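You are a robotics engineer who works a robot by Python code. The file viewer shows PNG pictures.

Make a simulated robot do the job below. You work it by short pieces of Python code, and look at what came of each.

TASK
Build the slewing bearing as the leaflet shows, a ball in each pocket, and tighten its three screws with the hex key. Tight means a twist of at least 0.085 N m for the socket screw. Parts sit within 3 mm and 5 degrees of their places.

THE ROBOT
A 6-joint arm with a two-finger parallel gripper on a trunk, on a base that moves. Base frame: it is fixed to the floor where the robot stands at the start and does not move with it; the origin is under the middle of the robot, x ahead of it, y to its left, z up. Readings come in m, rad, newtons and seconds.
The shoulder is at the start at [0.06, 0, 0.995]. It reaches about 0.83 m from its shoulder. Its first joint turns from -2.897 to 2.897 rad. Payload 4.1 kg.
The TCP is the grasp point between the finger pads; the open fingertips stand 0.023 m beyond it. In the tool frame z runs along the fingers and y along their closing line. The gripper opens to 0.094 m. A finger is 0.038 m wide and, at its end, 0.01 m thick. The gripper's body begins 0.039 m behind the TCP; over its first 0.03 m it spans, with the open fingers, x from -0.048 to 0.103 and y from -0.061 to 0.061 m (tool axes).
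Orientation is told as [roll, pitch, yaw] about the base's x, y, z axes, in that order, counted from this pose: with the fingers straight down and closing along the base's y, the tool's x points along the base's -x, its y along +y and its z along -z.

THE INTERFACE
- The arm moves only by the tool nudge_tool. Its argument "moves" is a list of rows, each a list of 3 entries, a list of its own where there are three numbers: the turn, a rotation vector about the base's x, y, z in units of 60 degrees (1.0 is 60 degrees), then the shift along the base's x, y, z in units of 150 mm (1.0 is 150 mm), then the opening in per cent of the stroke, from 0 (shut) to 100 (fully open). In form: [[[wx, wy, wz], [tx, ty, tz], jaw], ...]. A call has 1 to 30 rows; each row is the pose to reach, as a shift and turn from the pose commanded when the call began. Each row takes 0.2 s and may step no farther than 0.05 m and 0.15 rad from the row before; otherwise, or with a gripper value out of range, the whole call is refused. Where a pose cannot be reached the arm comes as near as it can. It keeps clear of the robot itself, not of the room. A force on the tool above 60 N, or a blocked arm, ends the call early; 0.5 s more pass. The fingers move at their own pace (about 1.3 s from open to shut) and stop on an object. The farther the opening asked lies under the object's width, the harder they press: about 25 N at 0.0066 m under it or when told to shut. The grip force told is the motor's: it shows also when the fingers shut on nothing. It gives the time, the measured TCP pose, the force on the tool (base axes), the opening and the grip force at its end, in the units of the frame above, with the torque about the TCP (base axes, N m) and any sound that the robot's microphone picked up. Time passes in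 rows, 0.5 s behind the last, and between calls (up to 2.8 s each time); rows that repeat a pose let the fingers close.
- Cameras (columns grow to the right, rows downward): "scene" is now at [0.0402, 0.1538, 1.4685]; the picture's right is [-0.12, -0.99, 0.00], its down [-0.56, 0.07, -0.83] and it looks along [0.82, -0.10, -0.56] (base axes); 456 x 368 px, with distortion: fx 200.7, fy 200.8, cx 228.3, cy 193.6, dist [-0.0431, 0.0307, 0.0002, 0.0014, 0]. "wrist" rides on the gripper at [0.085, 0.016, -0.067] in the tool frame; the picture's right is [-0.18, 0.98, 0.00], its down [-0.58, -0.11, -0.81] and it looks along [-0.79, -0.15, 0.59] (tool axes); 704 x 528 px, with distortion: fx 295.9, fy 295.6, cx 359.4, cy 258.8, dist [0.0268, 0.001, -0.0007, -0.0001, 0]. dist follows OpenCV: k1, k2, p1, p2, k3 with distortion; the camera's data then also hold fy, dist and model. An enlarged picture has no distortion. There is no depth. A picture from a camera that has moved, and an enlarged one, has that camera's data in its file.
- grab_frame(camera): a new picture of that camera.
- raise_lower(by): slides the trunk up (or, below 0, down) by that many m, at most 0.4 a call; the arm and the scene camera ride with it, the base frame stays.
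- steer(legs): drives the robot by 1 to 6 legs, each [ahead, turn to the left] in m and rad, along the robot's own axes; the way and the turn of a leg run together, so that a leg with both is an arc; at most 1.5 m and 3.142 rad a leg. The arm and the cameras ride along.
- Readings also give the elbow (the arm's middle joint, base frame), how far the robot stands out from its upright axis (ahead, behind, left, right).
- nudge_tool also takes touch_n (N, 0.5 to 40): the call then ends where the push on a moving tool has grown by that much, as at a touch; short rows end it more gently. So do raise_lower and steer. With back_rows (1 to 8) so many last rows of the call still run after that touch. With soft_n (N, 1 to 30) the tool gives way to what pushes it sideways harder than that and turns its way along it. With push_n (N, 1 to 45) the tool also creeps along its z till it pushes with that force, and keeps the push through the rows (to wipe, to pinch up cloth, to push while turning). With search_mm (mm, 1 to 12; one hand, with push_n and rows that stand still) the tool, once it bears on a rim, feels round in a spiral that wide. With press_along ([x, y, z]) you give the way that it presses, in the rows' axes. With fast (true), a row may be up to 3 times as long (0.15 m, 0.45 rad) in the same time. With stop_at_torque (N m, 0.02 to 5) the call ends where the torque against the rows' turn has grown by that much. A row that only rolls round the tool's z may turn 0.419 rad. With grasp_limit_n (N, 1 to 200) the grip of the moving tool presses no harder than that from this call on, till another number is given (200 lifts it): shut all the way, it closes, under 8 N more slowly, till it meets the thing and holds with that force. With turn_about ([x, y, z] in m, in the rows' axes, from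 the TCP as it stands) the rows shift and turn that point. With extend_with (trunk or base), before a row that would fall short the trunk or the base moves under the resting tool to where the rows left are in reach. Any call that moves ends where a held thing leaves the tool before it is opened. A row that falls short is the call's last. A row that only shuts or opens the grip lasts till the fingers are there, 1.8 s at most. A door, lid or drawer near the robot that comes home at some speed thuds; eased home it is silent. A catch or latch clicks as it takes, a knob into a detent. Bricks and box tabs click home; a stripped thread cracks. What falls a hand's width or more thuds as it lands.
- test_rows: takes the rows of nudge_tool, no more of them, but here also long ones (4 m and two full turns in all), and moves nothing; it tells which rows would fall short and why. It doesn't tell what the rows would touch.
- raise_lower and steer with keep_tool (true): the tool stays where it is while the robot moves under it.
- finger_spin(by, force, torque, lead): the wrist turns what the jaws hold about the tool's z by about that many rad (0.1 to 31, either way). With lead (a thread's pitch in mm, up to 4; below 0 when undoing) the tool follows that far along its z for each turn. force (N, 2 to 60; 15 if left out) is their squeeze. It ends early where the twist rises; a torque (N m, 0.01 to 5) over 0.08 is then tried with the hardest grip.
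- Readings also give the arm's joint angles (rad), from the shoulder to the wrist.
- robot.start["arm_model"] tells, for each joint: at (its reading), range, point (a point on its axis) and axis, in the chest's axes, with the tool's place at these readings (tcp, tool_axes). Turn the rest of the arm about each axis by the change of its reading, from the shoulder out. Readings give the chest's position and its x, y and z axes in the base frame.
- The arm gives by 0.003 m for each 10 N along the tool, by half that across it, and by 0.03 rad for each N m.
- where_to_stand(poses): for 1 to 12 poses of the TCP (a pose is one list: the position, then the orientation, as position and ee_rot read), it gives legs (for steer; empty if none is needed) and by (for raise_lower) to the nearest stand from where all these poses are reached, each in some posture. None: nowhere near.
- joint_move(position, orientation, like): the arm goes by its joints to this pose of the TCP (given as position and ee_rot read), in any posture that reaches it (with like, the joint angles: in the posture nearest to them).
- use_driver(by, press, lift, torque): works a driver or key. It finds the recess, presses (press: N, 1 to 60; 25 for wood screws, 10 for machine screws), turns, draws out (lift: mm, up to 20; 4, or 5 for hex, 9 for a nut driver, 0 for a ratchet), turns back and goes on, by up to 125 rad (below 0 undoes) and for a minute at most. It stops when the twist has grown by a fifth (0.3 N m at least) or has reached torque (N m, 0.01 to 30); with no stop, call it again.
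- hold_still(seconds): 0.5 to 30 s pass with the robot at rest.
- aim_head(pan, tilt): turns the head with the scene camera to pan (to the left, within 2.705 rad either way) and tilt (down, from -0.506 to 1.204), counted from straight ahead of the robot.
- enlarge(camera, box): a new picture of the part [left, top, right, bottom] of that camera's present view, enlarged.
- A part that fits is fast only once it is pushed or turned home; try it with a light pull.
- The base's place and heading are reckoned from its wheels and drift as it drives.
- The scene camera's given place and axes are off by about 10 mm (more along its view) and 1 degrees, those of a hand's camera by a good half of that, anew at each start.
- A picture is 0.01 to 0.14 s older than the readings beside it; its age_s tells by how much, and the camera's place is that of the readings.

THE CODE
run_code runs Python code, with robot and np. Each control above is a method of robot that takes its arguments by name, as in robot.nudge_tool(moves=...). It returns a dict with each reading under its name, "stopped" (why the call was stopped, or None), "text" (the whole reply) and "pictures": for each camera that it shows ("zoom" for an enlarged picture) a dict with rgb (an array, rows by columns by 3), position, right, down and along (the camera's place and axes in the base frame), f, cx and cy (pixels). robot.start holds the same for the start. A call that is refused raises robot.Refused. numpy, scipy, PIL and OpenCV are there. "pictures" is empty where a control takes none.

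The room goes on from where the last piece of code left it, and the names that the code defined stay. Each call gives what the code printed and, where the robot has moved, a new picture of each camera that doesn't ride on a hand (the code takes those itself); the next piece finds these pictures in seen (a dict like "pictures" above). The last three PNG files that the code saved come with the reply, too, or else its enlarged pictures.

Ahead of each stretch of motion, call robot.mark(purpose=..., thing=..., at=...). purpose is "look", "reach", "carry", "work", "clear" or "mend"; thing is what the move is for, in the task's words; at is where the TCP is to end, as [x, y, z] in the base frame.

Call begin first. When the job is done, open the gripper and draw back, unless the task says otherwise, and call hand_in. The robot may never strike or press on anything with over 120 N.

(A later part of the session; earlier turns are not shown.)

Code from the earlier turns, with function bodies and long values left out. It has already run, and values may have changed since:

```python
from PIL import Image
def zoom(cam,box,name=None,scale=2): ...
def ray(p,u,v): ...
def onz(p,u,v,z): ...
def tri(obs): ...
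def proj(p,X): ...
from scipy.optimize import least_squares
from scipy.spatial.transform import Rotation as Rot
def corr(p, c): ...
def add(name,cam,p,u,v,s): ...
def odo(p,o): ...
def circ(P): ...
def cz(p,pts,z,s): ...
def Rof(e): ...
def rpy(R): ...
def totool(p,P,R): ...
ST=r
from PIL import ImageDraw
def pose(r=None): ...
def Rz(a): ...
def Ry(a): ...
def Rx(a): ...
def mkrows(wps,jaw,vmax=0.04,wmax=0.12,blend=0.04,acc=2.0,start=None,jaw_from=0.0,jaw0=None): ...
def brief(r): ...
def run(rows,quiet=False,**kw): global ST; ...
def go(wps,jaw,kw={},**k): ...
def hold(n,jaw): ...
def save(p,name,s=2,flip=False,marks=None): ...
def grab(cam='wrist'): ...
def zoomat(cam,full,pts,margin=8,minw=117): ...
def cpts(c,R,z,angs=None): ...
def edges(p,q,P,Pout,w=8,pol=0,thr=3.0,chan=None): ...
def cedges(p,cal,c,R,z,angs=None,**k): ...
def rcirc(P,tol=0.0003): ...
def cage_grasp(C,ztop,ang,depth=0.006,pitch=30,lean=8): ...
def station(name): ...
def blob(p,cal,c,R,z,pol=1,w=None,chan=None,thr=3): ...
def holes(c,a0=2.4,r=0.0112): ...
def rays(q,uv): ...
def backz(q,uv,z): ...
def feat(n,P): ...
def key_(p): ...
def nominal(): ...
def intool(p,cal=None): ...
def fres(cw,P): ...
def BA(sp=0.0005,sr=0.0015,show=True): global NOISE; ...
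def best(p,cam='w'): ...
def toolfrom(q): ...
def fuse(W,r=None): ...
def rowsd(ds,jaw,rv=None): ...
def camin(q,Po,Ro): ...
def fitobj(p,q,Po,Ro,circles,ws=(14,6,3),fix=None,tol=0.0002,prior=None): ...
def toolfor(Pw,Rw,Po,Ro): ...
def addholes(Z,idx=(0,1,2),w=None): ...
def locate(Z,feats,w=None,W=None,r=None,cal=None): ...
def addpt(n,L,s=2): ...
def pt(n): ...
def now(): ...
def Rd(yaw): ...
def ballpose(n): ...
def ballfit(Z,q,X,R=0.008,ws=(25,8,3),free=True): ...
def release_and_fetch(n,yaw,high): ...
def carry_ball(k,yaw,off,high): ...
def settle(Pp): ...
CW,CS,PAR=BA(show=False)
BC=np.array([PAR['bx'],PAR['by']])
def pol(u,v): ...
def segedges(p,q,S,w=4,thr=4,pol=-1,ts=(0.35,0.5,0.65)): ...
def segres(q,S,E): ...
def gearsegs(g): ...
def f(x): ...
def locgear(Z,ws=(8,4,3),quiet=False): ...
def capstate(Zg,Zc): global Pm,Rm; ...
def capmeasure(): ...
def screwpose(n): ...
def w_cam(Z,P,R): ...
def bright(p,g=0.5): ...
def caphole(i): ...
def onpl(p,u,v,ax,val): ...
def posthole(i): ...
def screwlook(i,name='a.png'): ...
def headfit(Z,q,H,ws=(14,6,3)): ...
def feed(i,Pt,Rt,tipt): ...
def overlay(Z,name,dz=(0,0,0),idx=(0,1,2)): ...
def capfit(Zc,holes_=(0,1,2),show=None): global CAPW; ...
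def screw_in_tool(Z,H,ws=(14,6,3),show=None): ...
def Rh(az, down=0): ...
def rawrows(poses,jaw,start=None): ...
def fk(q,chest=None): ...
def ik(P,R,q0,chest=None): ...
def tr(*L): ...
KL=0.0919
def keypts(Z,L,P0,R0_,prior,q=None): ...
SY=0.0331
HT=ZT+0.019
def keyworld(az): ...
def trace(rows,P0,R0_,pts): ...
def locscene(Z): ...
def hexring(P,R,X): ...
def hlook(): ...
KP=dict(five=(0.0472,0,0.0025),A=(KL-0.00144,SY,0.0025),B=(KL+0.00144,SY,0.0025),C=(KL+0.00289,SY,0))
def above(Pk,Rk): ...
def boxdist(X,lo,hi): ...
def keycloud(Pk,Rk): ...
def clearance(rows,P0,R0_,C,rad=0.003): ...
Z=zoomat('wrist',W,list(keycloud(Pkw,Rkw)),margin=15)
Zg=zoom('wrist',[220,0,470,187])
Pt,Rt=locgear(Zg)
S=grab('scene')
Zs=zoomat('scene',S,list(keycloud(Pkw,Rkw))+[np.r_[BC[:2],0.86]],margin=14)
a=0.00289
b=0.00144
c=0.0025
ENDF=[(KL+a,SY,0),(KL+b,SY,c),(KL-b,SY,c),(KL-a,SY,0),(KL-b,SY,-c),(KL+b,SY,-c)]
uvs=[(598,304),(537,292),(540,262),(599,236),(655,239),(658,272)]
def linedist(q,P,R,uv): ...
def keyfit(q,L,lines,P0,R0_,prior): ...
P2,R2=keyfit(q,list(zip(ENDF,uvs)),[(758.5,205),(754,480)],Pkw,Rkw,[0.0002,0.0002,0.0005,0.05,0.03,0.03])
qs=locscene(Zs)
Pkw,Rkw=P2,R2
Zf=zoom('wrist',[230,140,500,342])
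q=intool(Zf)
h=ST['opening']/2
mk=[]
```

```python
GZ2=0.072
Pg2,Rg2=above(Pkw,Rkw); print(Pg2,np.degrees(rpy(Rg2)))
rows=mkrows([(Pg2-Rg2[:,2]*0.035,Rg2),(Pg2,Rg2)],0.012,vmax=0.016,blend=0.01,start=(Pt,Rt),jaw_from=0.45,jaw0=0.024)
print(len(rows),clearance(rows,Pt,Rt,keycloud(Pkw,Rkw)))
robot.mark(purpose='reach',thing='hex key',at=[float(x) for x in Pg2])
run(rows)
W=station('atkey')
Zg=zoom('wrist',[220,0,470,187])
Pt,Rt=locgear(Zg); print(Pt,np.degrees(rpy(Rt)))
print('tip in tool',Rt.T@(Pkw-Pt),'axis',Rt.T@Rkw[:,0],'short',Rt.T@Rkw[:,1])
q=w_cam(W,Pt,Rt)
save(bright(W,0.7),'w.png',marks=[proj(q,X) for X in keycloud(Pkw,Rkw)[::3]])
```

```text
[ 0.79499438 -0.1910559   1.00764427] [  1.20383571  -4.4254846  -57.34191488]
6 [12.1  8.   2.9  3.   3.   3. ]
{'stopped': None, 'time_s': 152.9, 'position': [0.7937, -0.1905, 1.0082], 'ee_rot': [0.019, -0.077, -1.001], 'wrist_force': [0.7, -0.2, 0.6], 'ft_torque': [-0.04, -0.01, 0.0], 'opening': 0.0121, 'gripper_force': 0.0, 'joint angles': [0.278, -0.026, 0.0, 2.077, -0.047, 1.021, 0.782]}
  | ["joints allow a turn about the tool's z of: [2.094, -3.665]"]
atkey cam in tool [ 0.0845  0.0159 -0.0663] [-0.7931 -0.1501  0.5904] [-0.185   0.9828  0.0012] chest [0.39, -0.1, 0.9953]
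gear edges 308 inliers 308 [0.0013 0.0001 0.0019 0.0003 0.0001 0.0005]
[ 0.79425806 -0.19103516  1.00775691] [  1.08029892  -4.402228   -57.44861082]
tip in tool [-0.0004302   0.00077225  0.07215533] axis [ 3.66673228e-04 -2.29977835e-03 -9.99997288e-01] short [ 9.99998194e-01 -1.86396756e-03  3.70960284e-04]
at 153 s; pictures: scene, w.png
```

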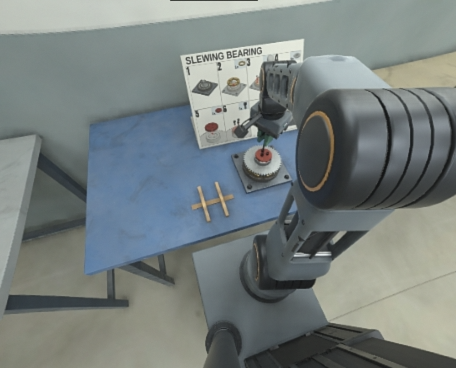

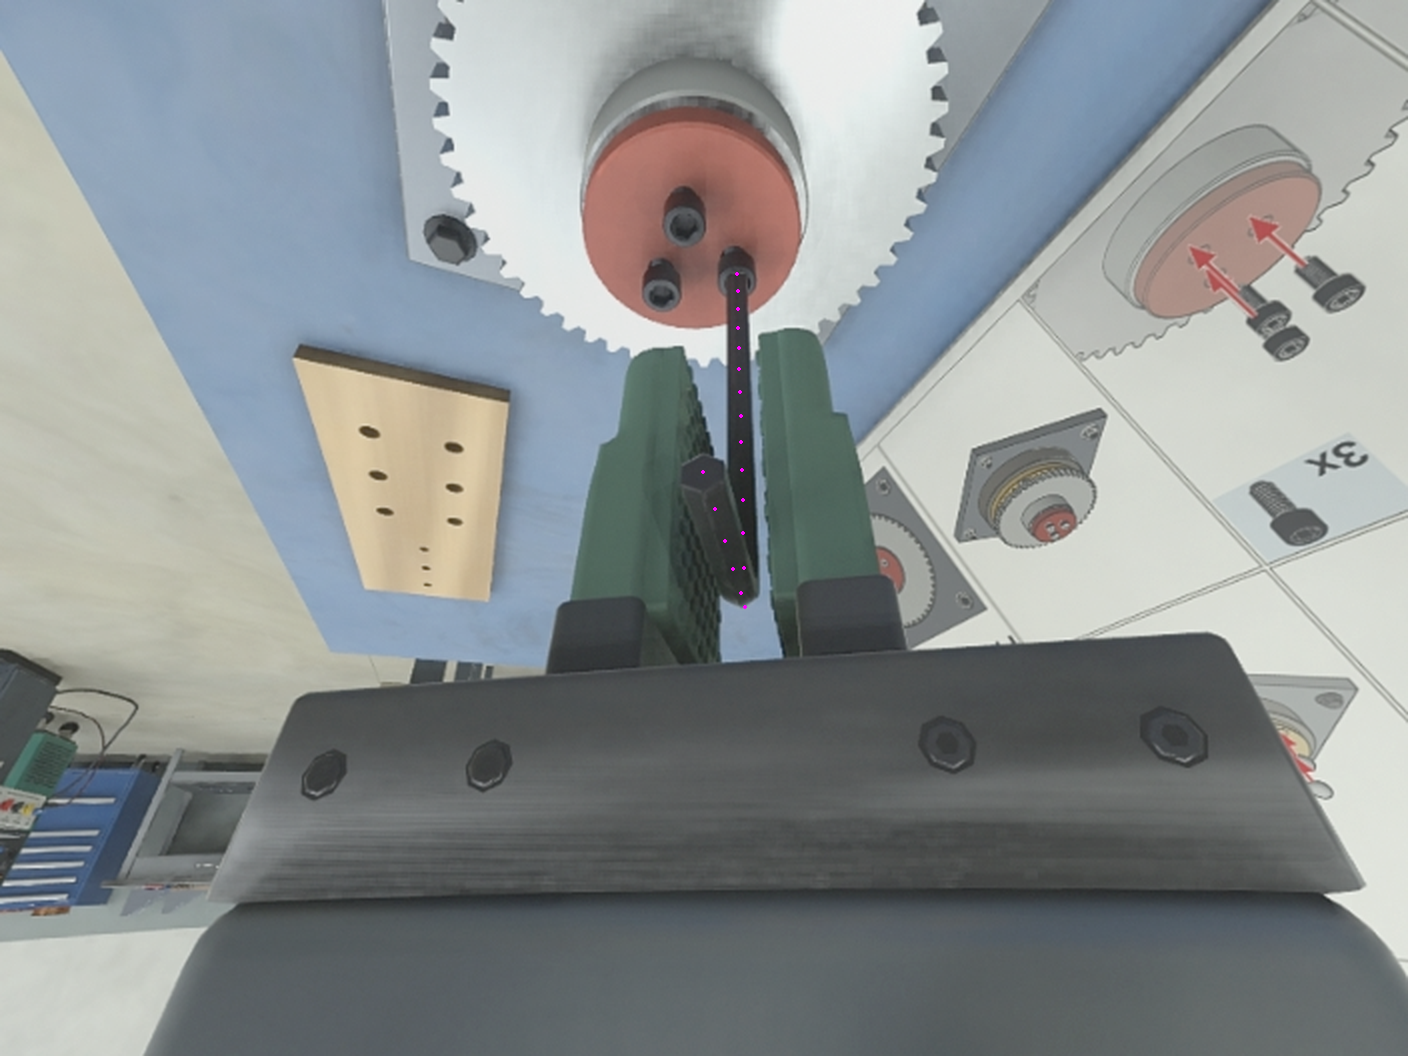

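```python
robot.mark(purpose='reach',thing='hex key',at=[float(x) for x in Pg2])
d=Rt@np.array([-0.0004,0.0006,0])
run(rowsd([d]*5,0.0),grasp_limit_n=200)
W=station('gripkey')
Zg=zoom('wrist',[220,0,470,187])
Pt,Rt=locgear(Zg); print(Pt,np.degrees(rpy(Rt)))
print('tip in tool',Rt.T@(Pkw-Pt),'axis',Rt.T@Rkw[:,0],'short',Rt.T@Rkw[:,1])
Z=zoom('wrist',[250,115,490,295])
q=w_cam(Z,Pt,Rt)
save(bright(Z,0.5),'z.png',marks=[proj(q,X) for X in keycloud(Pkw,Rkw)[::3]]+[proj(q,Pkw+Rkw@np.array(X)) for X in ENDF])
```

```text
{'stopped': None, 'time_s': 154.5, 'position': [0.794, -0.1901, 1.0083], 'ee_rot': [0.021, -0.078, -1.003], 'wrist_force': [1.2, -0.7, 0.3], 'ft_torque': [0.01, -0.04, -0.02], 'opening': 0.0047, 'gripper_force': 25.0, 'joint angles': [0.276, -0.024, 0.0, 2.077, -0.045, 1.021, 0.782]}
  | ['mean force: [0.14, 0.26, 0.3]', "joints allow a turn about the tool's z of: [2.094, -3.665]"]
gripkey cam in tool [ 0.0844  0.0158 -0.0664] [-0.793  -0.149   0.5908] [-0.1831  0.9831  0.0022] chest [0.3899, -0.0999, 0.9953]
gear edges 307 inliers 306 [ 0.0013 -0.0001  0.0019  0.0003  0.0001  0.0005]
[ 0.7946439  -0.19063103  1.00787819] [  1.13159298  -4.42603176 -57.45871416]
tip in tool [-0.00052324  0.00016357  0.07227661] axis [-5.24078320e-05 -1.41812781e-03 -9.99998993e-01] short [ 9.99997935e-01 -2.03187092e-03 -4.95263210e-05]
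at 155 s; pictures: scene, z.png
```

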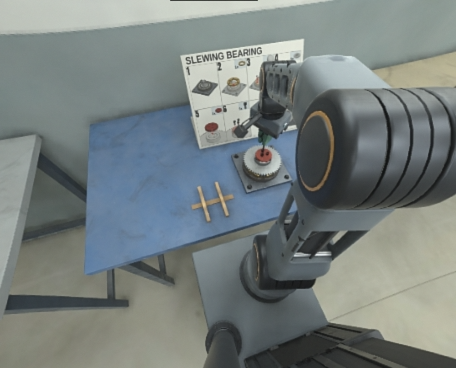

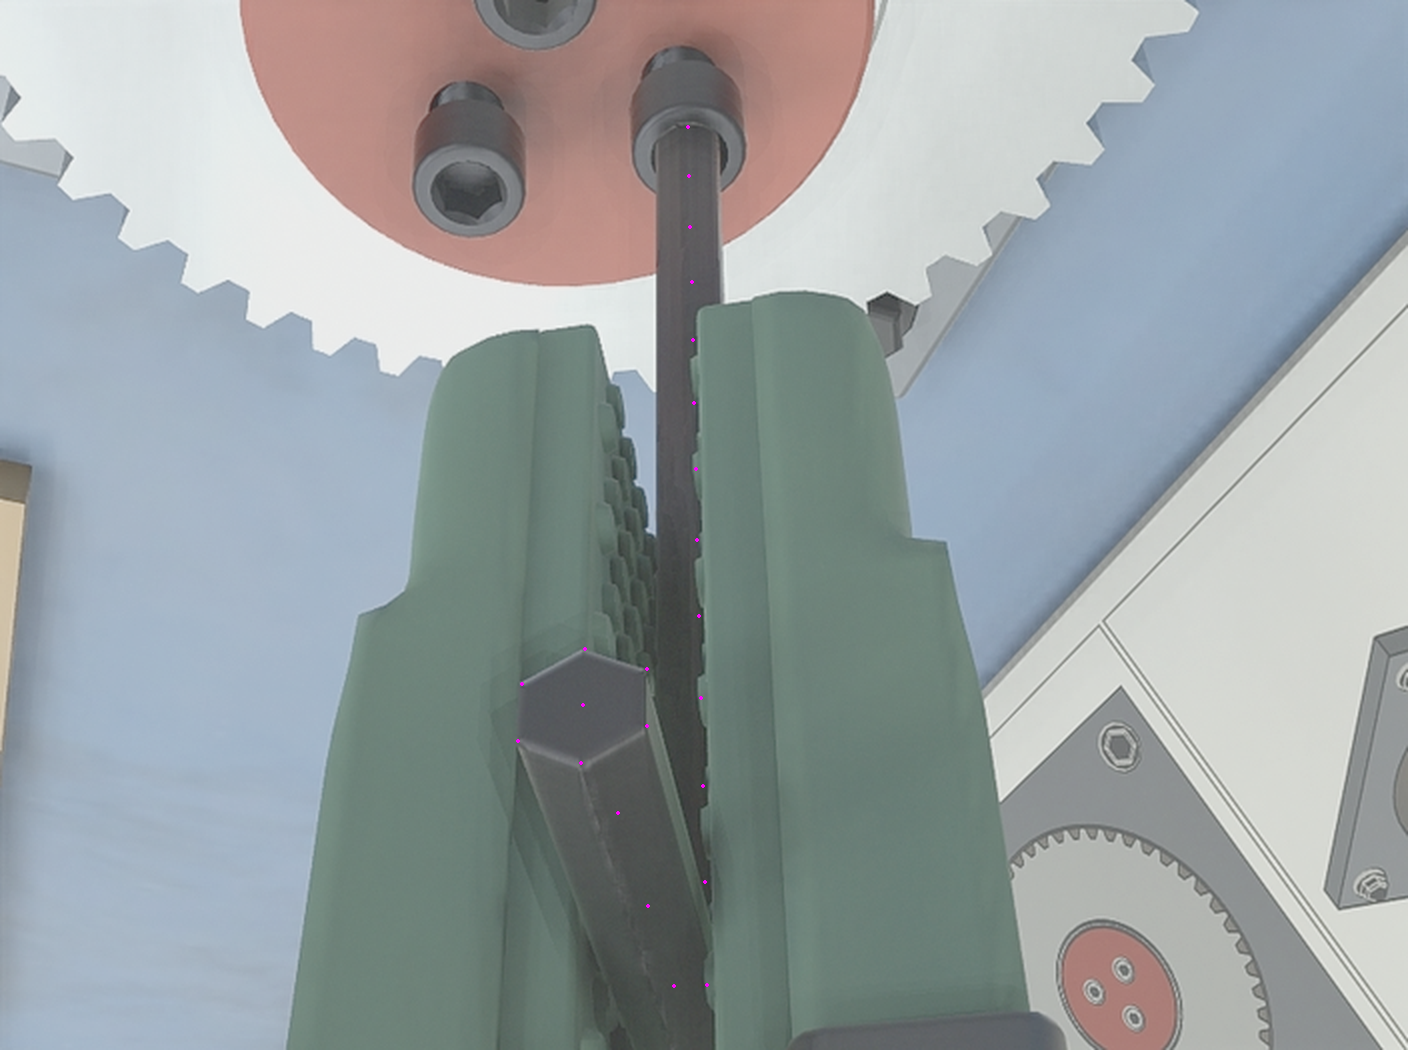

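```python
KTIP=Rt.T@(Pkw-Pt); KROT=Rt.T@Rkw
yaw=np.degrees(np.arctan2(Rkw[1,1],Rkw[0,1]))-180
Rv=Rd(yaw); print(yaw,np.degrees(rpy(Rv)))
h0=np.r_[posthole(0)[:2],HT]; print(h0,Pkw)
Rm=Rot.from_matrix([Rt,Rv]).mean().as_matrix()
poses=[(Pkw-Rm@KTIP,Rm),(np.r_[h0[:2],Pkw[2]+0.0005]-Rv@KTIP,Rv)]+[(h0+[0,0,dz]-Rv@KTIP,Rv) for dz in(-0.001,0.002,0.005)]
robot.mark(purpose='work',thing='screw',at=[float(x) for x in poses[-1][0]])
run(rawrows(poses,0.0,start=(Pt,Rt)))
W=station('over0')
Zg=zoom('wrist',[220,0,470,187])
Pt,Rt=locgear(Zg); print(Pt,np.degrees(rpy(Rt)),'tip',Pt+Rt@KTIP-h0)
Z=zoom('wrist',[305,85,422,173])
q=intool(Z)
TIPF=[(0,a,0),(0,b,c),(0,-b,c),(0,-a,0),(0,-b,-c),(0,b,-c)]
q2=w_cam(Z,Pt,Rt)
save(bright(Z,0.5),'z.png',marks=[proj(q,KTIP+KROT@np.array(X)) for X in TIPF]+[tuple(proj(q2,X))+((255,255,0),) for i in range(3) for X in cpts(posthole(i),0.0033,HT)])
```

```text
-57.34191488224664 [  0.           0.         -57.34191488]
[ 0.79946991 -0.19482065  0.93970007] [ 0.79926524 -0.19491597  0.93587478]
{'stopped': None, 'time_s': 155.8, 'position': [0.799, -0.1941, 1.0176], 'ee_rot': [0.0, -0.002, -0.995], 'wrist_force': [-0.5, -0.2, -0.5], 'ft_torque': [0.0, 0.02, 0.02], 'opening': 0.0047, 'gripper_force': 24.5, 'joint angles': [0.302, 0.017, 0.0, 1.998, 0.0, 1.124, 0.726]}
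  | ["joints allow a turn about the tool's z of: [2.269, -3.665]"]
over0 cam in tool [ 0.085   0.0154 -0.067 ] [-0.7921 -0.1464  0.5925] [-0.1844  0.9829 -0.0036] chest [0.3897, -0.0999, 0.9953]
gear edges 337 inliers 337 [-0.0001 -0.0015 -0.0002  0.0002  0.0001  0.0009]
[ 0.79904426 -0.19458963  1.01739219] [  0.1181763   -0.06415529 -57.07038876] tip [ 0.0001652  -0.00010613  0.00541663]
at 156 s; pictures: scene, z.png
```

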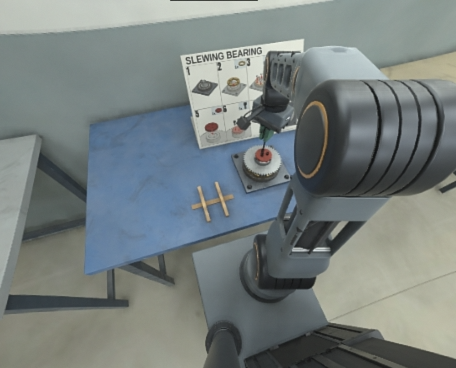

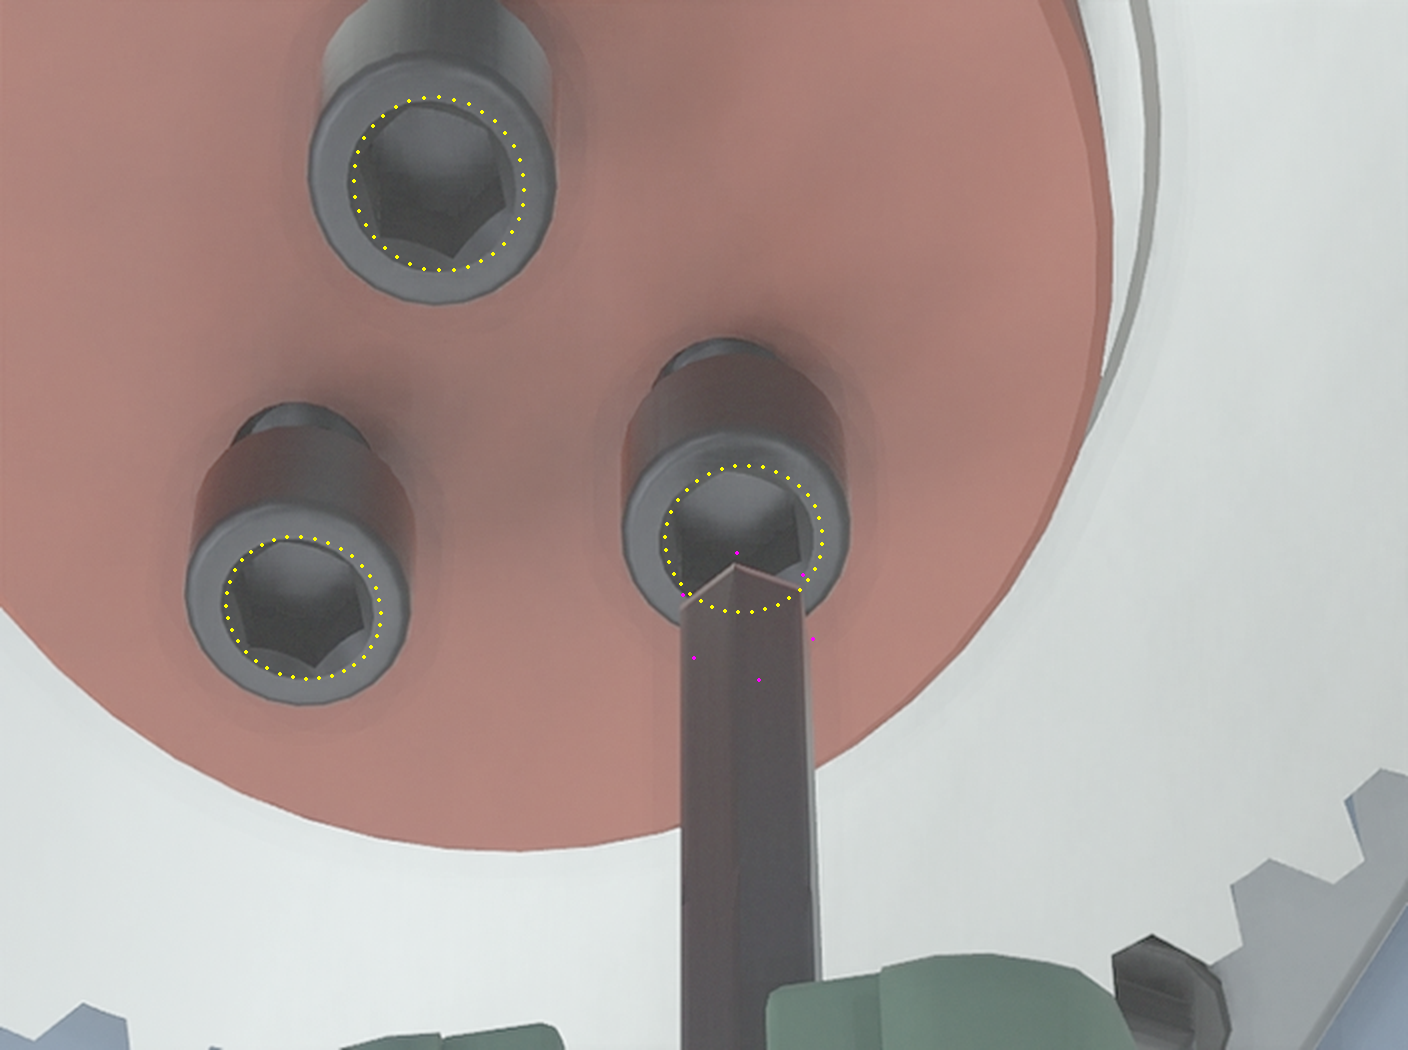

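```python
robot.mark(purpose='work',thing='screw',at=[0.799,-0.1946,1.003])
ST=robot.use_driver(by=45,press=10,lift=5,torque=0.15)
print(ST['text'])
W=station('drv0a')
Zg=zoom('wrist',[220,0,470,187])
save(bright(W,0.7),'w.png',s=1.5)
Z=zoom('wrist',[290,70,440,182])
save(bright(Z,0.5),'z.png',marks=[proj(intool(Z),KTIP+KROT@np.array(X)) for X in TIPF])
```

```text
time_s: 213.3
position: [0.7949, -0.1931, 1.0164]
ee_rot: [0.031, 0.034, -2.521]
wrist_force: [-0.1, -1.5, 0.3]
ft_torque: [0.01, -0.02, 0.0]
opening: 0.0047
gripper_force: 25.1
joint angles: [0.304, -0.017, 0.0, 2.042, 0.01, 1.07, 2.244]
elbow: [0.4802, -0.1074, 1.3082]
trunk travel left (down, up): [-0.425, 0.165]
robot x, y, heading: [0.3913, -0.1032, 0.033]
stands out: [0.508, 0.259, 0.274, 0.268]
chest position: [0.3898, -0.0999, 0.9953]
chest axes: [[0.9995, 0.0331, 0.0001], [-0.0331, 0.9995, -0.0001], [-0.0001, 0.0001, 1.0]]
head pan, tilt: [-0.302, 1.051]
turned: 7.034
drv0a cam in tool [ 0.0855  0.0148 -0.0672] [-0.7905 -0.1483  0.5942] [-1.848e-01  9.828e-01 -5.000e-04] chest [0.3898, -0.0999, 0.9953]
at 213 s; pictures: scene, w.png, z.png
```

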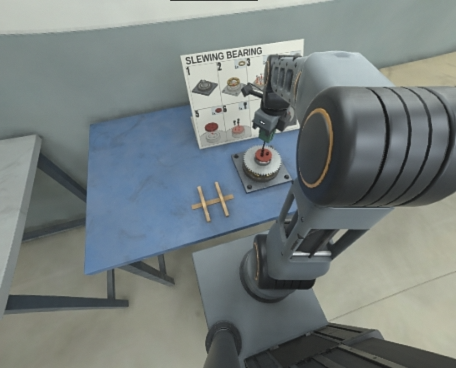

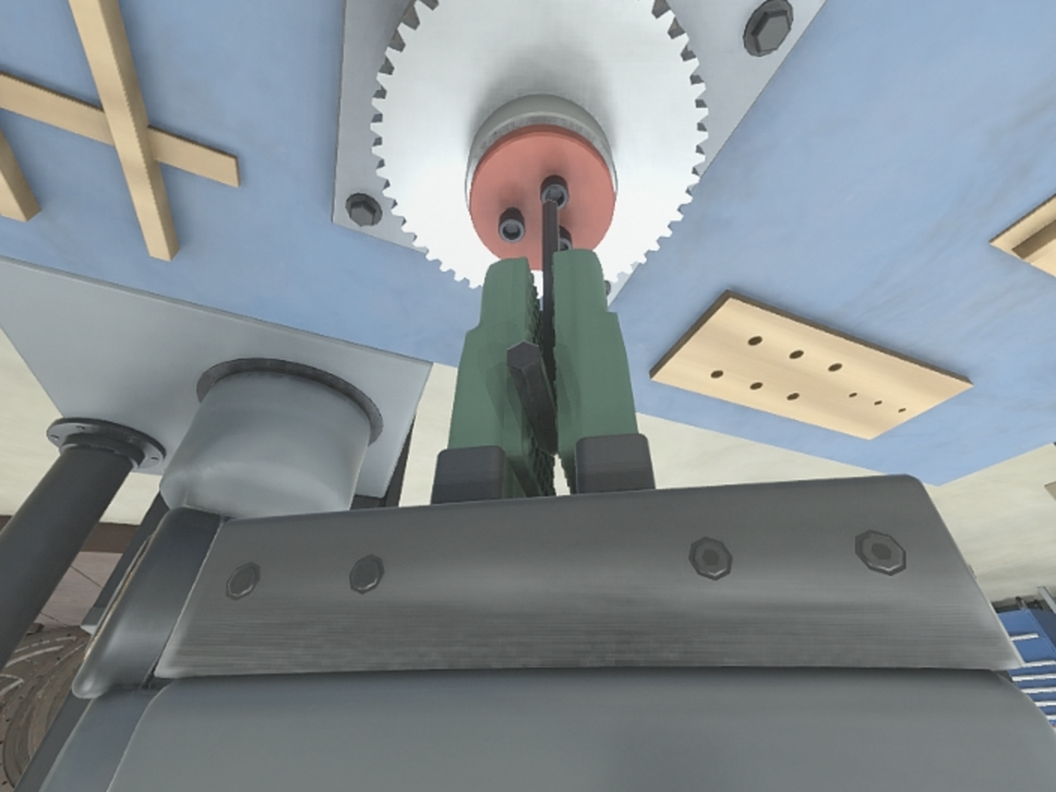

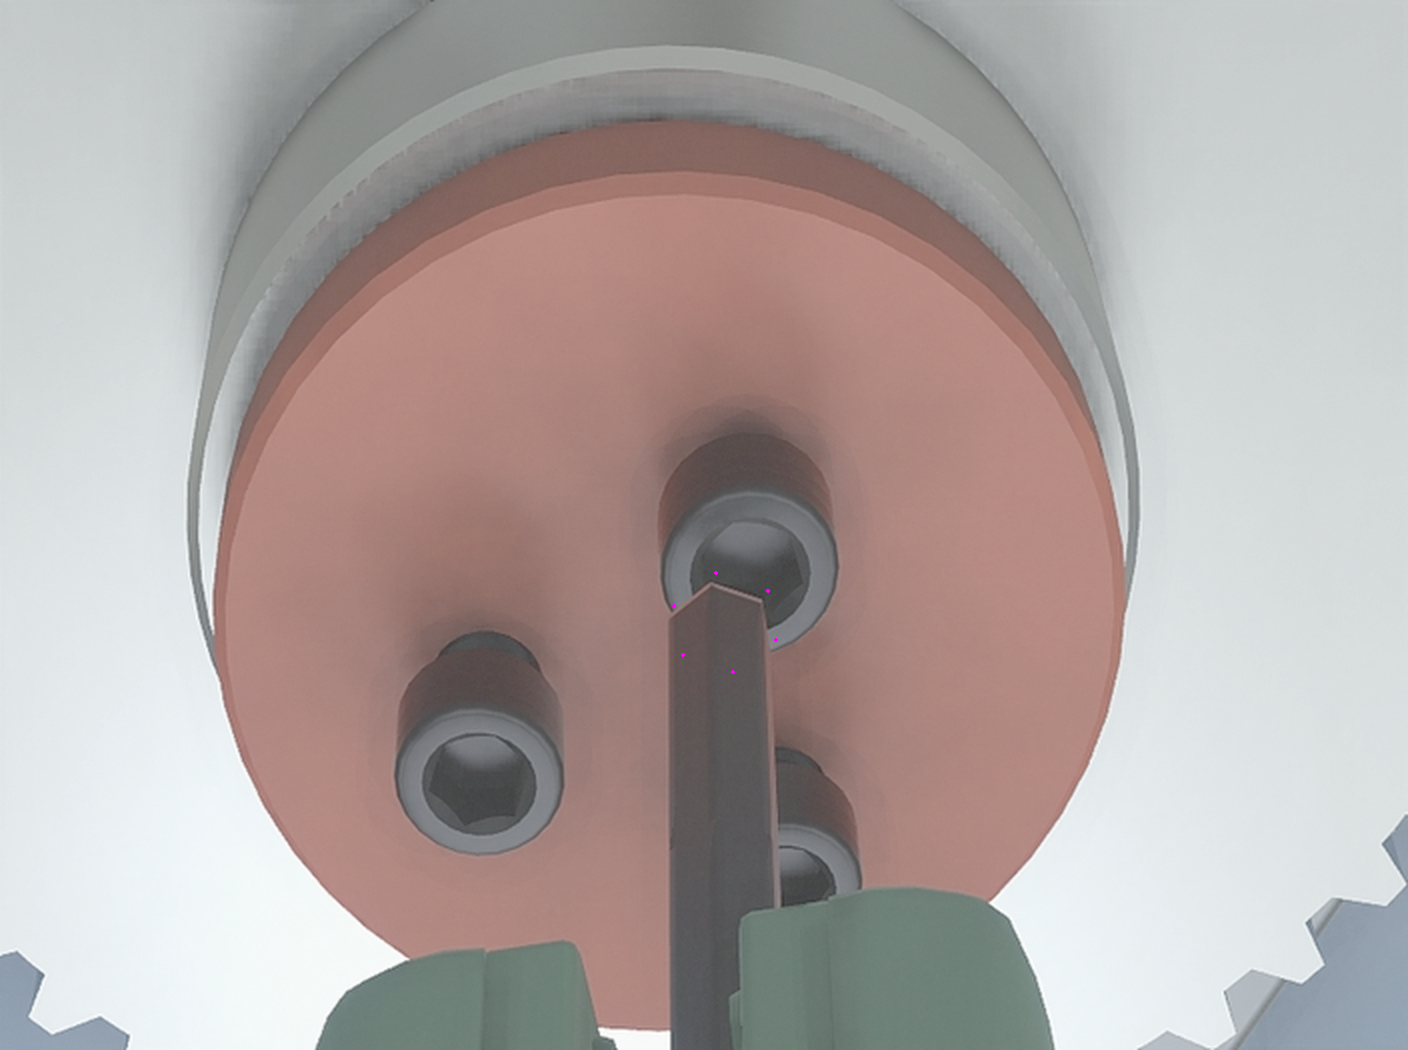

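```python
Pt,Rt=locgear(Zg); print(Pt,np.degrees(rpy(Rt)),'tip',Pt+Rt@KTIP-h0)
Z=zoom('wrist',[305,85,422,173])
q2=w_cam(Z,Pt,Rt)
def headfit(Z,q,i,dz0=0.0,angs=np.arange(0,360,8)):
    x=np.array([0,0,dz0]); c0=posthole(i)[:2]
    for w in (10,5,3):
        E=[]
        for R_,z,pol in((0.00335,HT,1),):
            e=edges(Z,q,cpts(c0+x[:2],R_,z+x[2],angs),cpts(c0+x[:2],R_+0.001,z+x[2],angs),w=w,pol=pol,thr=1.5); E.append((R_,z,e))
        def f(x):
            r=[]
            for R_,z,e in E:
                B=backz(q,e,z+x[2]); r.append((np.hypot(*(B[:,:2]-c0-x[:2]).T)-R_)/0.00005)
            return np.r_[np.concatenate(r),x[:2]/0.00001]
        s=least_squares(f,x,loss='cauchy',f_scale=max(1,w/3),x_scale=1e-3); x=s.x
    return x,len(s.fun)-2,np.median(np.abs(s.fun))
mk=[]
for i,col in zip(range(3),[(255,255,0)]*3):
    for dz,col in((0,(255,255,0)),(-0.002,(0,255,255)),(-0.004,(255,0,255))):
        if i and dz: continue
        mk+=[tuple(proj(q2,X))+(col,) for X in cpts(posthole(i),0.0033,HT+dz)]
save(bright(Z,0.5),'z.png',marks=mk)
S=grab('scene')
Zs=zoomat('scene',S,list(cpts(BC,0.07,0.904))+[np.r_[BC[:2],0.96]],margin=2)
qs=locscene(Zs)
mk=[]
for i in range(3):
    for dz,col in((0,(255,255,0)),(-0.002,(0,255,255))):
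        if i and dz: continue
        mk+=[tuple(proj(qs,X))+(col,) for X in cpts(posthole(i),0.005,HT+dz-0.0003,np.arange(0,360,30))]
save(bright(Zs,0.6),'s.png',s=3,marks=mk)
```

```text
gear edges 349 inliers 349 [ 0.0007  0.0001 -0.0002  0.0008 -0.0004  0.0007]
[ 0.79540028 -0.19266305  1.01588935] [   1.80106854    2.18621851 -144.44505703] tip [-0.00083719  0.00147481  0.00398613]
at 213 s; pictures: z.png, s.png
```

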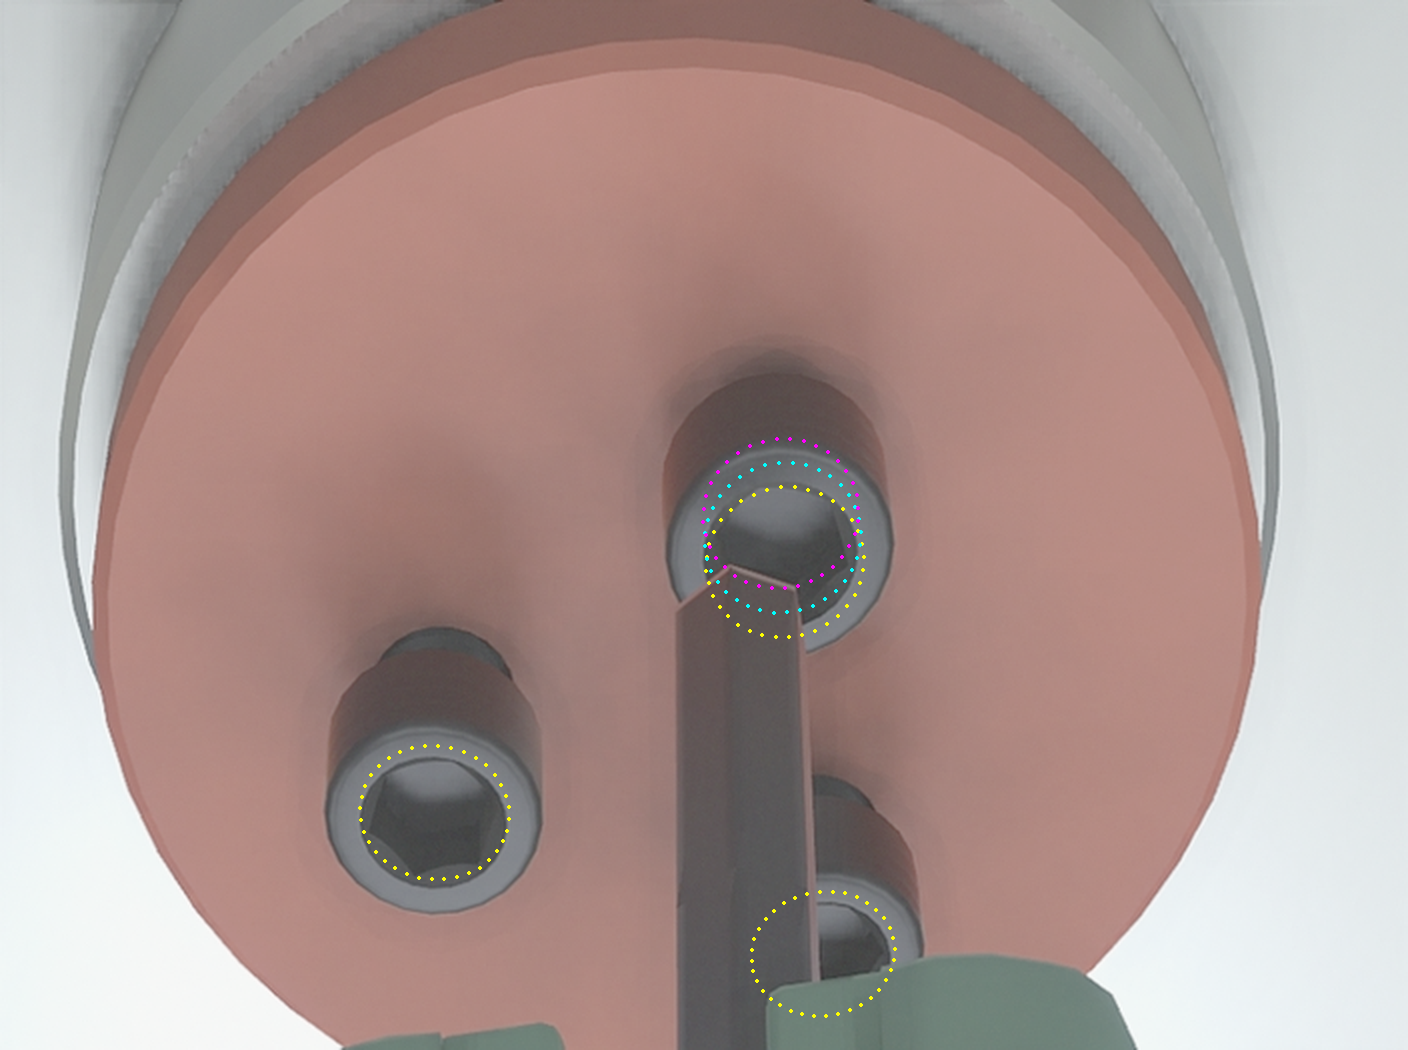

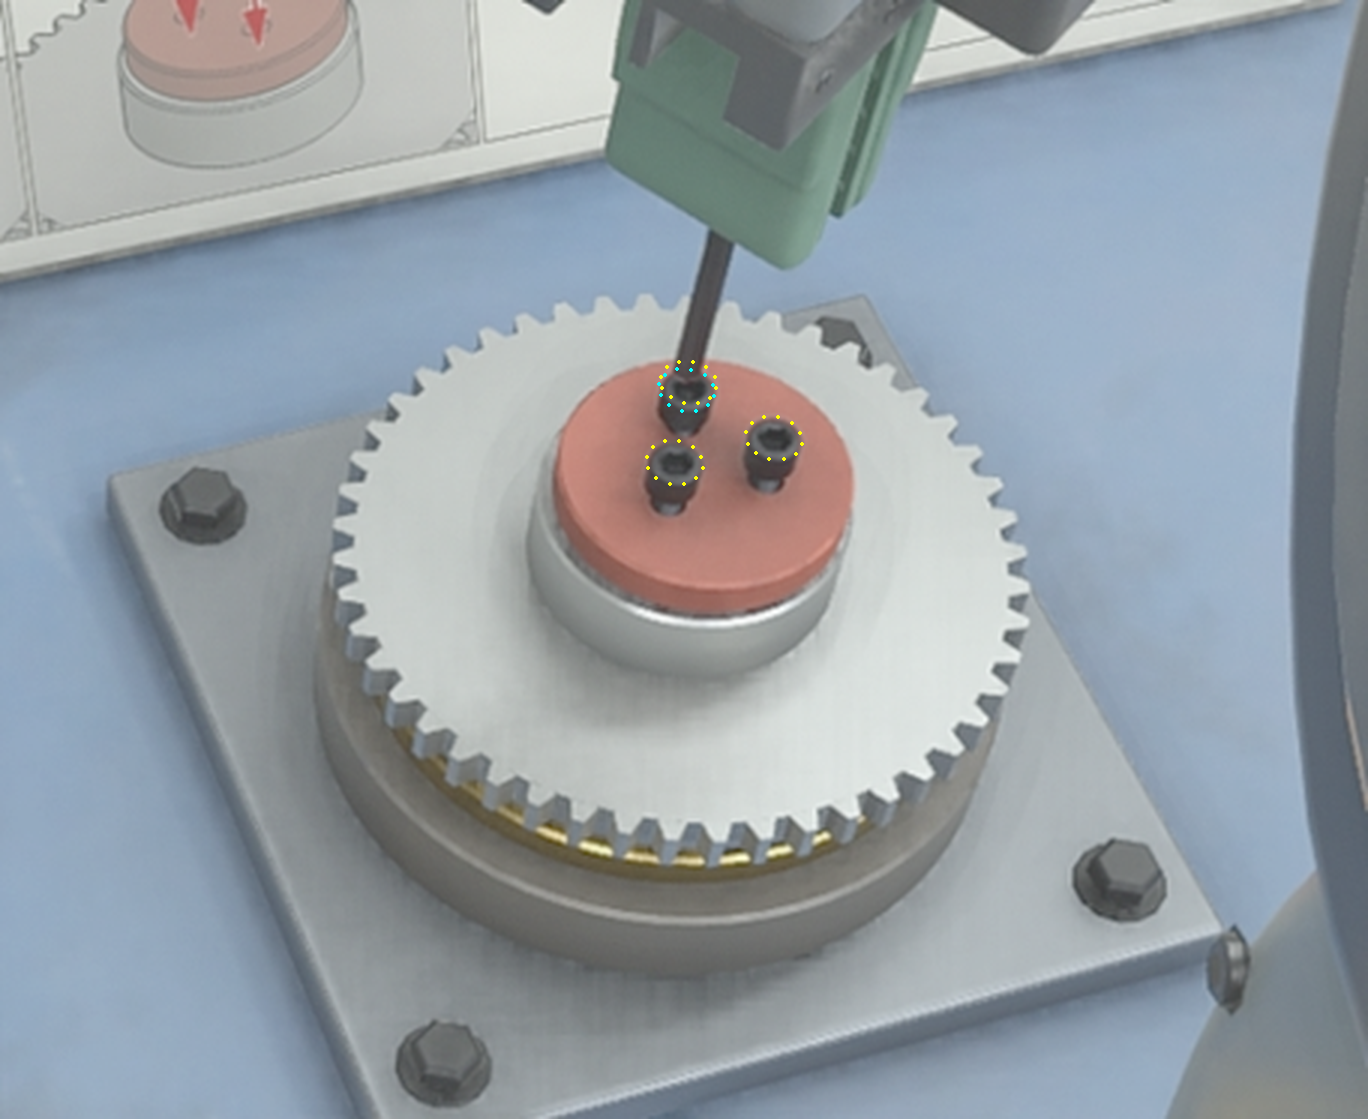

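```python
import cv2
print([ (j['at'],j['range']) for j in robot.start['arm_model']['joints']] if isinstance(robot.start['arm_model'],dict) and 'joints' in robot.start['arm_model'] else robot.start['arm_model'])
def projN(q,X):
    return np.array([proj(q,x) for x in X])
def rect(Z,q,c,z,half=0.0065,n=440):
    # plan view: +x to the right, +y up
    g=np.array([[c[0]-half,c[1]+half,z],[c[0]+half,c[1]+half,z],[c[0]+half,c[1]-half,z],[c[0]-half,c[1]-half,z]])
    H=cv2.getPerspectiveTransform(np.float32([[0,0],[n,0],[n,n],[0,n]]),np.float32(projN(q,g)))
    im=cv2.warpPerspective(Z['rgb'],H,(n,n),flags=cv2.INTER_CUBIC|cv2.WARP_INVERSE_MAP).astype(float).mean(2)
    return im
def showrect(ims,name,half=0.0065,angs=None):
    out=[]
    for k,im in enumerate(ims):
        n=im.shape[0]; m=im[n//4:3*n//4,n//4:3*n//4]; lo,hi=np.percentile(m,[1,99])
        a_=np.clip((im-lo)/(hi-lo),0,1)**0.7*255; I=Image.fromarray(a_.astype(np.uint8)).convert('RGB'); d=ImageDraw.Draw(I); s=n/2/half
        for r_ in(0.0033,0.005):
            for t in np.radians(np.arange(0,360,10)):
                u,v=n/2+s*r_*np.cos(t),n/2-s*r_*np.sin(t); d.ellipse([u-1,v-1,u+1,v+1],fill=(255,255,0))
        if angs is not None and angs[k] is not None:
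            for t in np.radians(angs[k]+np.arange(0,360,60)):
                u,v=n/2+s*0.00295*np.cos(t),n/2-s*0.00295*np.sin(t); d.ellipse([u-2,v-2,u+2,v+2],fill=(255,0,255))
        out.append(np.array(I))
    Image.fromarray(np.hstack(out)).save(name)
HOLE=[posthole(i)[:2]+[-0.0003,-0.0002] for i in range(3)]
keyaz=np.degrees(np.arctan2(Rt[1,0],Rt[0,0])); print('key az',keyaz)
showrect([rect(Z,q2,HOLE[i],HT-(0.0011 if i==0 else 0)) for i in range(3)],'r.png',angs=[keyaz,6.6,2.6])
Zs2=zoomat('scene',S,[Pt,Pt+Rt@KTIP,np.r_[BC[:2],0.92]],margin=2)
qs2=corr(Zs2,CS)
# carry the scene correction over to this enlargement
for k in('position','right','down','along'): qs2[k]=qs[k]+0 if k=='position' else qs2[k]
print({k:np.round(Zs2[k],4) for k in('position','along')},{k:np.round(Zs[k],4) for k in('position','along')})
```

```text
{'at': [0.80006, -0.00716, 0.0, 1.61565, 0.0, 1.5331, -0.80006], 'range': [[-2.86234, 2.86234], [-1.46608, 2.05949], [0.0, 0.0], [0.03491, 2.56563], [-2.86234, 2.86234], [-2.00713, 2.00713], [-3.00197, 3.00197]], 'point': [[0.06, 0.0, -0.1608], [0.06, 0.0, 0.0001], [0.0596, 0.0005, 0.0937], [0.0837, -0.0244, 0.3125], [0.1597, -0.1027, 0.3446], [0.3192, -0.2668, 0.336], [0.3192, -0.2668, 0.266]], 'axis': [[0.0, 0.0, -1.0], [0.7174, 0.6967, 0.0], [0.0, 0.0, 0.0], [0.7174, 0.6967, 0.0], [0.6962, -0.7168, -0.0378], [0.7174, 0.6967, -0.0001], [0.0, 0.0, -1.0]], 'slides': [False, False, False, False, False, False, False], 'tcp': [0.3192, -0.2668, 0.159], 'tool_axes': [[-1.0, -0.0001, 0.0], [-0.0001, 1.0, 0.0], [0.0, 0.0, -1.0]]}
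key az 35.55494296904588
{'position': array([0.3958, 0.0447, 1.4278]), 'along': array([ 0.4793, -0.132 , -0.8677])} {'position': array([0.3958, 0.0447, 1.4278]), 'along': array([ 0.4793, -0.132 , -0.8677])}
at 213 s; pictures: r.png
```

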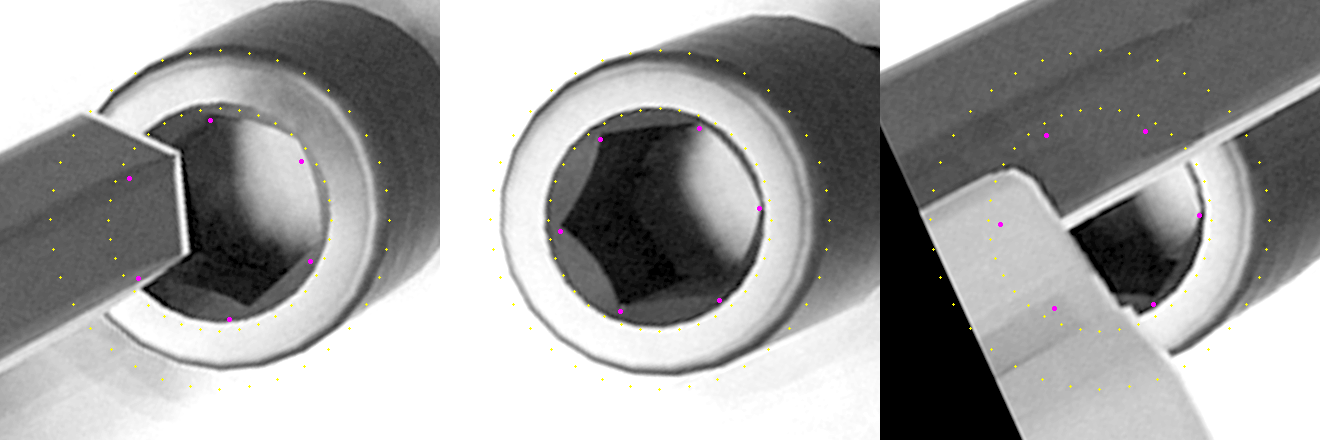

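```python
def scenecal(S=None):
    S=S or grab('scene'); Zs=zoomat('scene',S,list(cpts(BC,0.07,0.904))+[np.r_[BC[:2],0.96]],margin=2); return Zs,locscene(Zs)
Zs,qs=scenecal(S); print(Zs['f'],Zs['rgb'].shape)
def shaft(Z,q,P,R,ss,w=8,rad=0.0027,thr=2):
    """centre points of the dark shaft, at distances ss from the tip"""
    ax=np.array([P+R[:,0]*s for s in ss]); side=np.cross(R[:,0],q['position']-P); side/=np.linalg.norm(side); out=[]
    for X in ax:
        e=[edges(Z,q,[X+sg*side*rad+R[:,0]*t for t in(-0.0003,0,0.0003)],[X+sg*side*(rad+0.001)+R[:,0]*t for t in(-0.0003,0,0.0003)],w=w,pol=1,thr=thr) for sg in(-1,1)]
        if min(len(e[0]),len(e[1]))<3: continue
        o=[]
        for k in e:
            d=rays(q,k).mean(0); n=np.cross(side,R[:,0]); t=((X-q['position'])@n)/(d@n); o.append((q['position']+d*t-X)@side)
        out.append([(X-P)@R[:,0],(o[0]+o[1])/2,o[1]-o[0]])
    return np.array(out),side
o,side=shaft(Zs,qs,Pt+Rt@KTIP,Rt@KROT,np.arange(0.004,0.036,0.003),w=4); print((o*1000).round(2),'side in tool',Rt.T@side)
Zw=zoom('wrist',[310,105,427,193])
o2,side2=shaft(Zw,intool(Zw),KTIP,KROT,np.arange(0.004,0.026,0.003),w=10); print((o2*1000).round(2),side2)
def headxy(Z,q,c0,z,w=(6,3),R_=0.005,pol=1,angs=None):
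    """lateral offset of a head from its two silhouette sides"""
    o,side=shaft(Z,q,np.r_[c0,z-0.005],np.array([[0,0,1.],[1,0,0],[0,1,0]]).T,np.arange(0.0,0.0045,0.001),w=4,rad=0.005); return (o*1000).round(2),side
for i in range(3): print(i,*headxy(Zs,qs,HOLE[i],HT-(0.0011 if i==0 else 0)))
```

```text
1211.3 (373, 456, 3)
[[ 4.   -0.08  4.93]
 [ 7.   -0.09  4.91]
 [10.   -0.09  4.89]
 [13.   -0.14  4.93]
 [16.   -0.13  4.89]
 [19.   -0.09  5.12]
 [22.   -0.14  4.85]
 [25.   -0.16  4.83]
 [28.   -0.16  4.82]
 [31.   -0.15  4.8 ]
 [34.   -0.27  4.82]] side in tool [-9.21657744e-01  3.88003545e-01 -5.01937039e-04]
[[ 4.    0.47  5.04]
 [ 7.    0.47  5.05]
 [10.    0.46  5.04]
 [13.    0.46  5.04]
 [16.    0.45  5.03]
 [19.    0.45  5.02]
 [22.    0.44  5.04]] [ 0.13518459 -0.99081944  0.00139803]
0 [[ 0.   -0.15  9.43]
 [ 1.   -0.15  9.56]
 [ 2.   -0.13  9.7 ]
 [ 3.   -0.15  9.78]
 [ 4.   -0.16  9.74]] [-0.50591643 -0.8625825   0.        ]
1 [[ 0.   -0.18  9.28]
 [ 1.   -0.17  9.38]
 [ 2.   -0.17  9.54]
 [ 3.   -0.14  9.73]] [-0.50764548 -0.86156605  0.        ]
2 [[ 0.   -0.19  9.2 ]
 [ 1.   -0.19  9.33]
 [ 2.   -0.21  9.51]
 [ 3.   -0.22  9.68]] [-0.53785059 -0.84304018  0.        ]
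at 213 s; pictures: 398_zoom.png, 399_zoom.png
```

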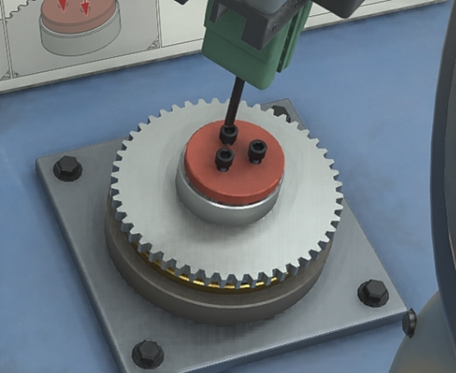

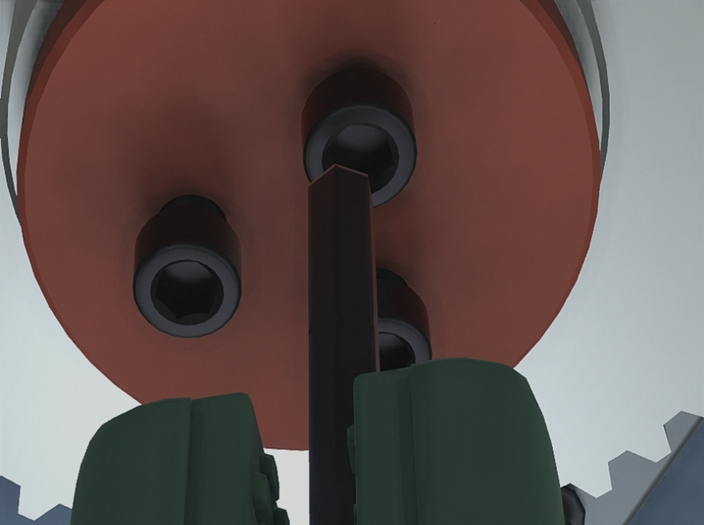

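```python
VIEWS=[(Z,q2)]
KTIP=np.array([-0.0008,-0.00035,0.0717]); KROT=np.array([[0,0,-1.],[1,0,0],[0,-1,0]]).T
print(np.linalg.det(KROT))
def Raz(az): return Rd(az-180)
def kaz(R):
    j=ST['joint angles'][6]; a0=35.6+(2.244-j)*57.3; a=np.degrees(np.arctan2(R[1,0],R[0,0])); return a+360*np.round((a0-a)/360)
def ease(total,step,acc=2):
    n=1
    while True:
        v=np.minimum(1,np.minimum(np.arange(1,n+1),np.arange(n,0,-1))/(acc+1))
        if v.sum()*step>=abs(total): break
        n+=1
    return np.cumsum(v)/v.sum()
def tippath(P0,R0_,tip1,az1,step=20,acc=2,pre=None):
    """poses that take the key's tip to tip1 and its azimuth to az1, upright at the end"""
    az0=kaz(R0_); tip0=P0+R0_@KTIP; tilt=Rot.from_matrix(R0_@Raz(az0).T).as_rotvec(); out=[]
    for s in ease(max(abs(az1-az0),1e-3),step,acc):
        R=Rot.from_rotvec(tilt*(1-s)).as_matrix()@Raz(az0+(az1-az0)*s); out.append((tip0+(tip1-tip0)*s-R@KTIP,R))
    return out
SINK=[0.0011,0,0]
poses=tippath(Pt,Rt,np.r_[HOLE[0],HT-SINK[0]+0.0015],287.0)
rows=rawrows(poses,0.0,start=(Pt,Rt)); print(len(rows)); print(robot.test_rows(moves=rows)['text'])
```

```text
1.0
15
would fall short: row 11, 12, 13, 14, 15 (row 11: joint 6 at its end (1 is at the shoulder); short by 0.001 m and 2.129 rad; another posture of the arm reaches the last pose; with extend_with the robot looks for a place from which the rows are in reach)
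at 213 s; pictures: scene
```

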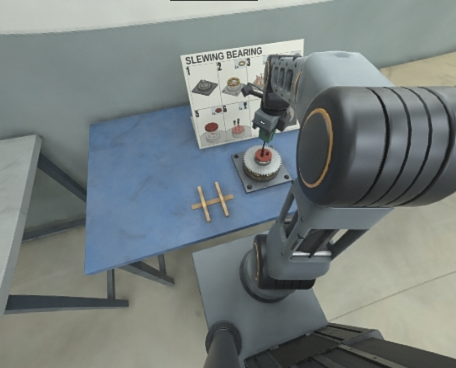

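```python
def urows(poses,start,jaw=0.0):
    P0,Rr=start; out=[]; prev=np.zeros(3)
    for P,R in poses:
        v=Rot.from_matrix(R@Rr.T).as_rotvec(); n=np.linalg.norm(v)
        if n>1e-6:
            v2=v*(1-2*np.pi/n)
            if np.linalg.norm(v2-prev)<np.linalg.norm(v-prev): v=v2
        prev=v; out.append([[float(x) for x in v/(np.pi/3)],[float(x) for x in (np.array(P)-P0)/0.15],jaw/0.0941*100])
    return out
rows=urows(poses,(Pt,Rt)); print(np.round([r[0]+r[1] for r in rows],3)); print(robot.test_rows(moves=rows)['text'])
p2=tippath(Pt,Rt,np.r_[HOLE[0],HT-SINK[0]+0.0015],320.0); print(robot.test_rows(moves=urows(p2,(Pt,Rt)))['text'])
```

```text
[[-5.000e-03  2.000e-03  1.070e-01  1.000e-03  0.000e+00 -1.000e-03]
 [-1.500e-02  5.000e-03  3.220e-01  2.000e-03  1.000e-03 -2.000e-03]
 [-2.900e-02  9.000e-03  6.440e-01  3.000e-03  1.000e-03 -4.000e-03]
 [-4.100e-02  1.300e-02  9.660e-01  3.000e-03  1.000e-03 -6.000e-03]
 [-5.300e-02  1.600e-02  1.289e+00  4.000e-03  0.000e+00 -8.000e-03]
 [-6.300e-02  1.800e-02  1.611e+00  4.000e-03 -1.000e-03 -1.100e-02]
 [-7.200e-02  1.900e-02  1.933e+00  5.000e-03 -3.000e-03 -1.300e-02]
 [-8.000e-02  1.800e-02  2.255e+00  6.000e-03 -6.000e-03 -1.500e-02]
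 [-8.700e-02  1.500e-02  2.578e+00  8.000e-03 -9.000e-03 -1.700e-02]
 [-9.300e-02  9.000e-03  2.900e+00  1.000e-02 -1.200e-02 -1.900e-02]
 [-9.800e-02 -0.000e+00  3.223e+00  1.300e-02 -1.500e-02 -2.100e-02]
 [-1.020e-01 -1.500e-02  3.545e+00  1.600e-02 -1.800e-02 -2.300e-02]
 [-1.060e-01 -3.600e-02  3.867e+00  2.000e-02 -2.000e-02 -2.500e-02]
 [-1.080e-01 -5.500e-02  4.082e+00  2.300e-02 -2.100e-02 -2.700e-02]
 [-1.080e-01 -6.700e-02  4.189e+00  2.400e-02 -2.100e-02 -2.700e-02]]
every row is in reach
every row is in reach
at 213 s; pictures: scene
```

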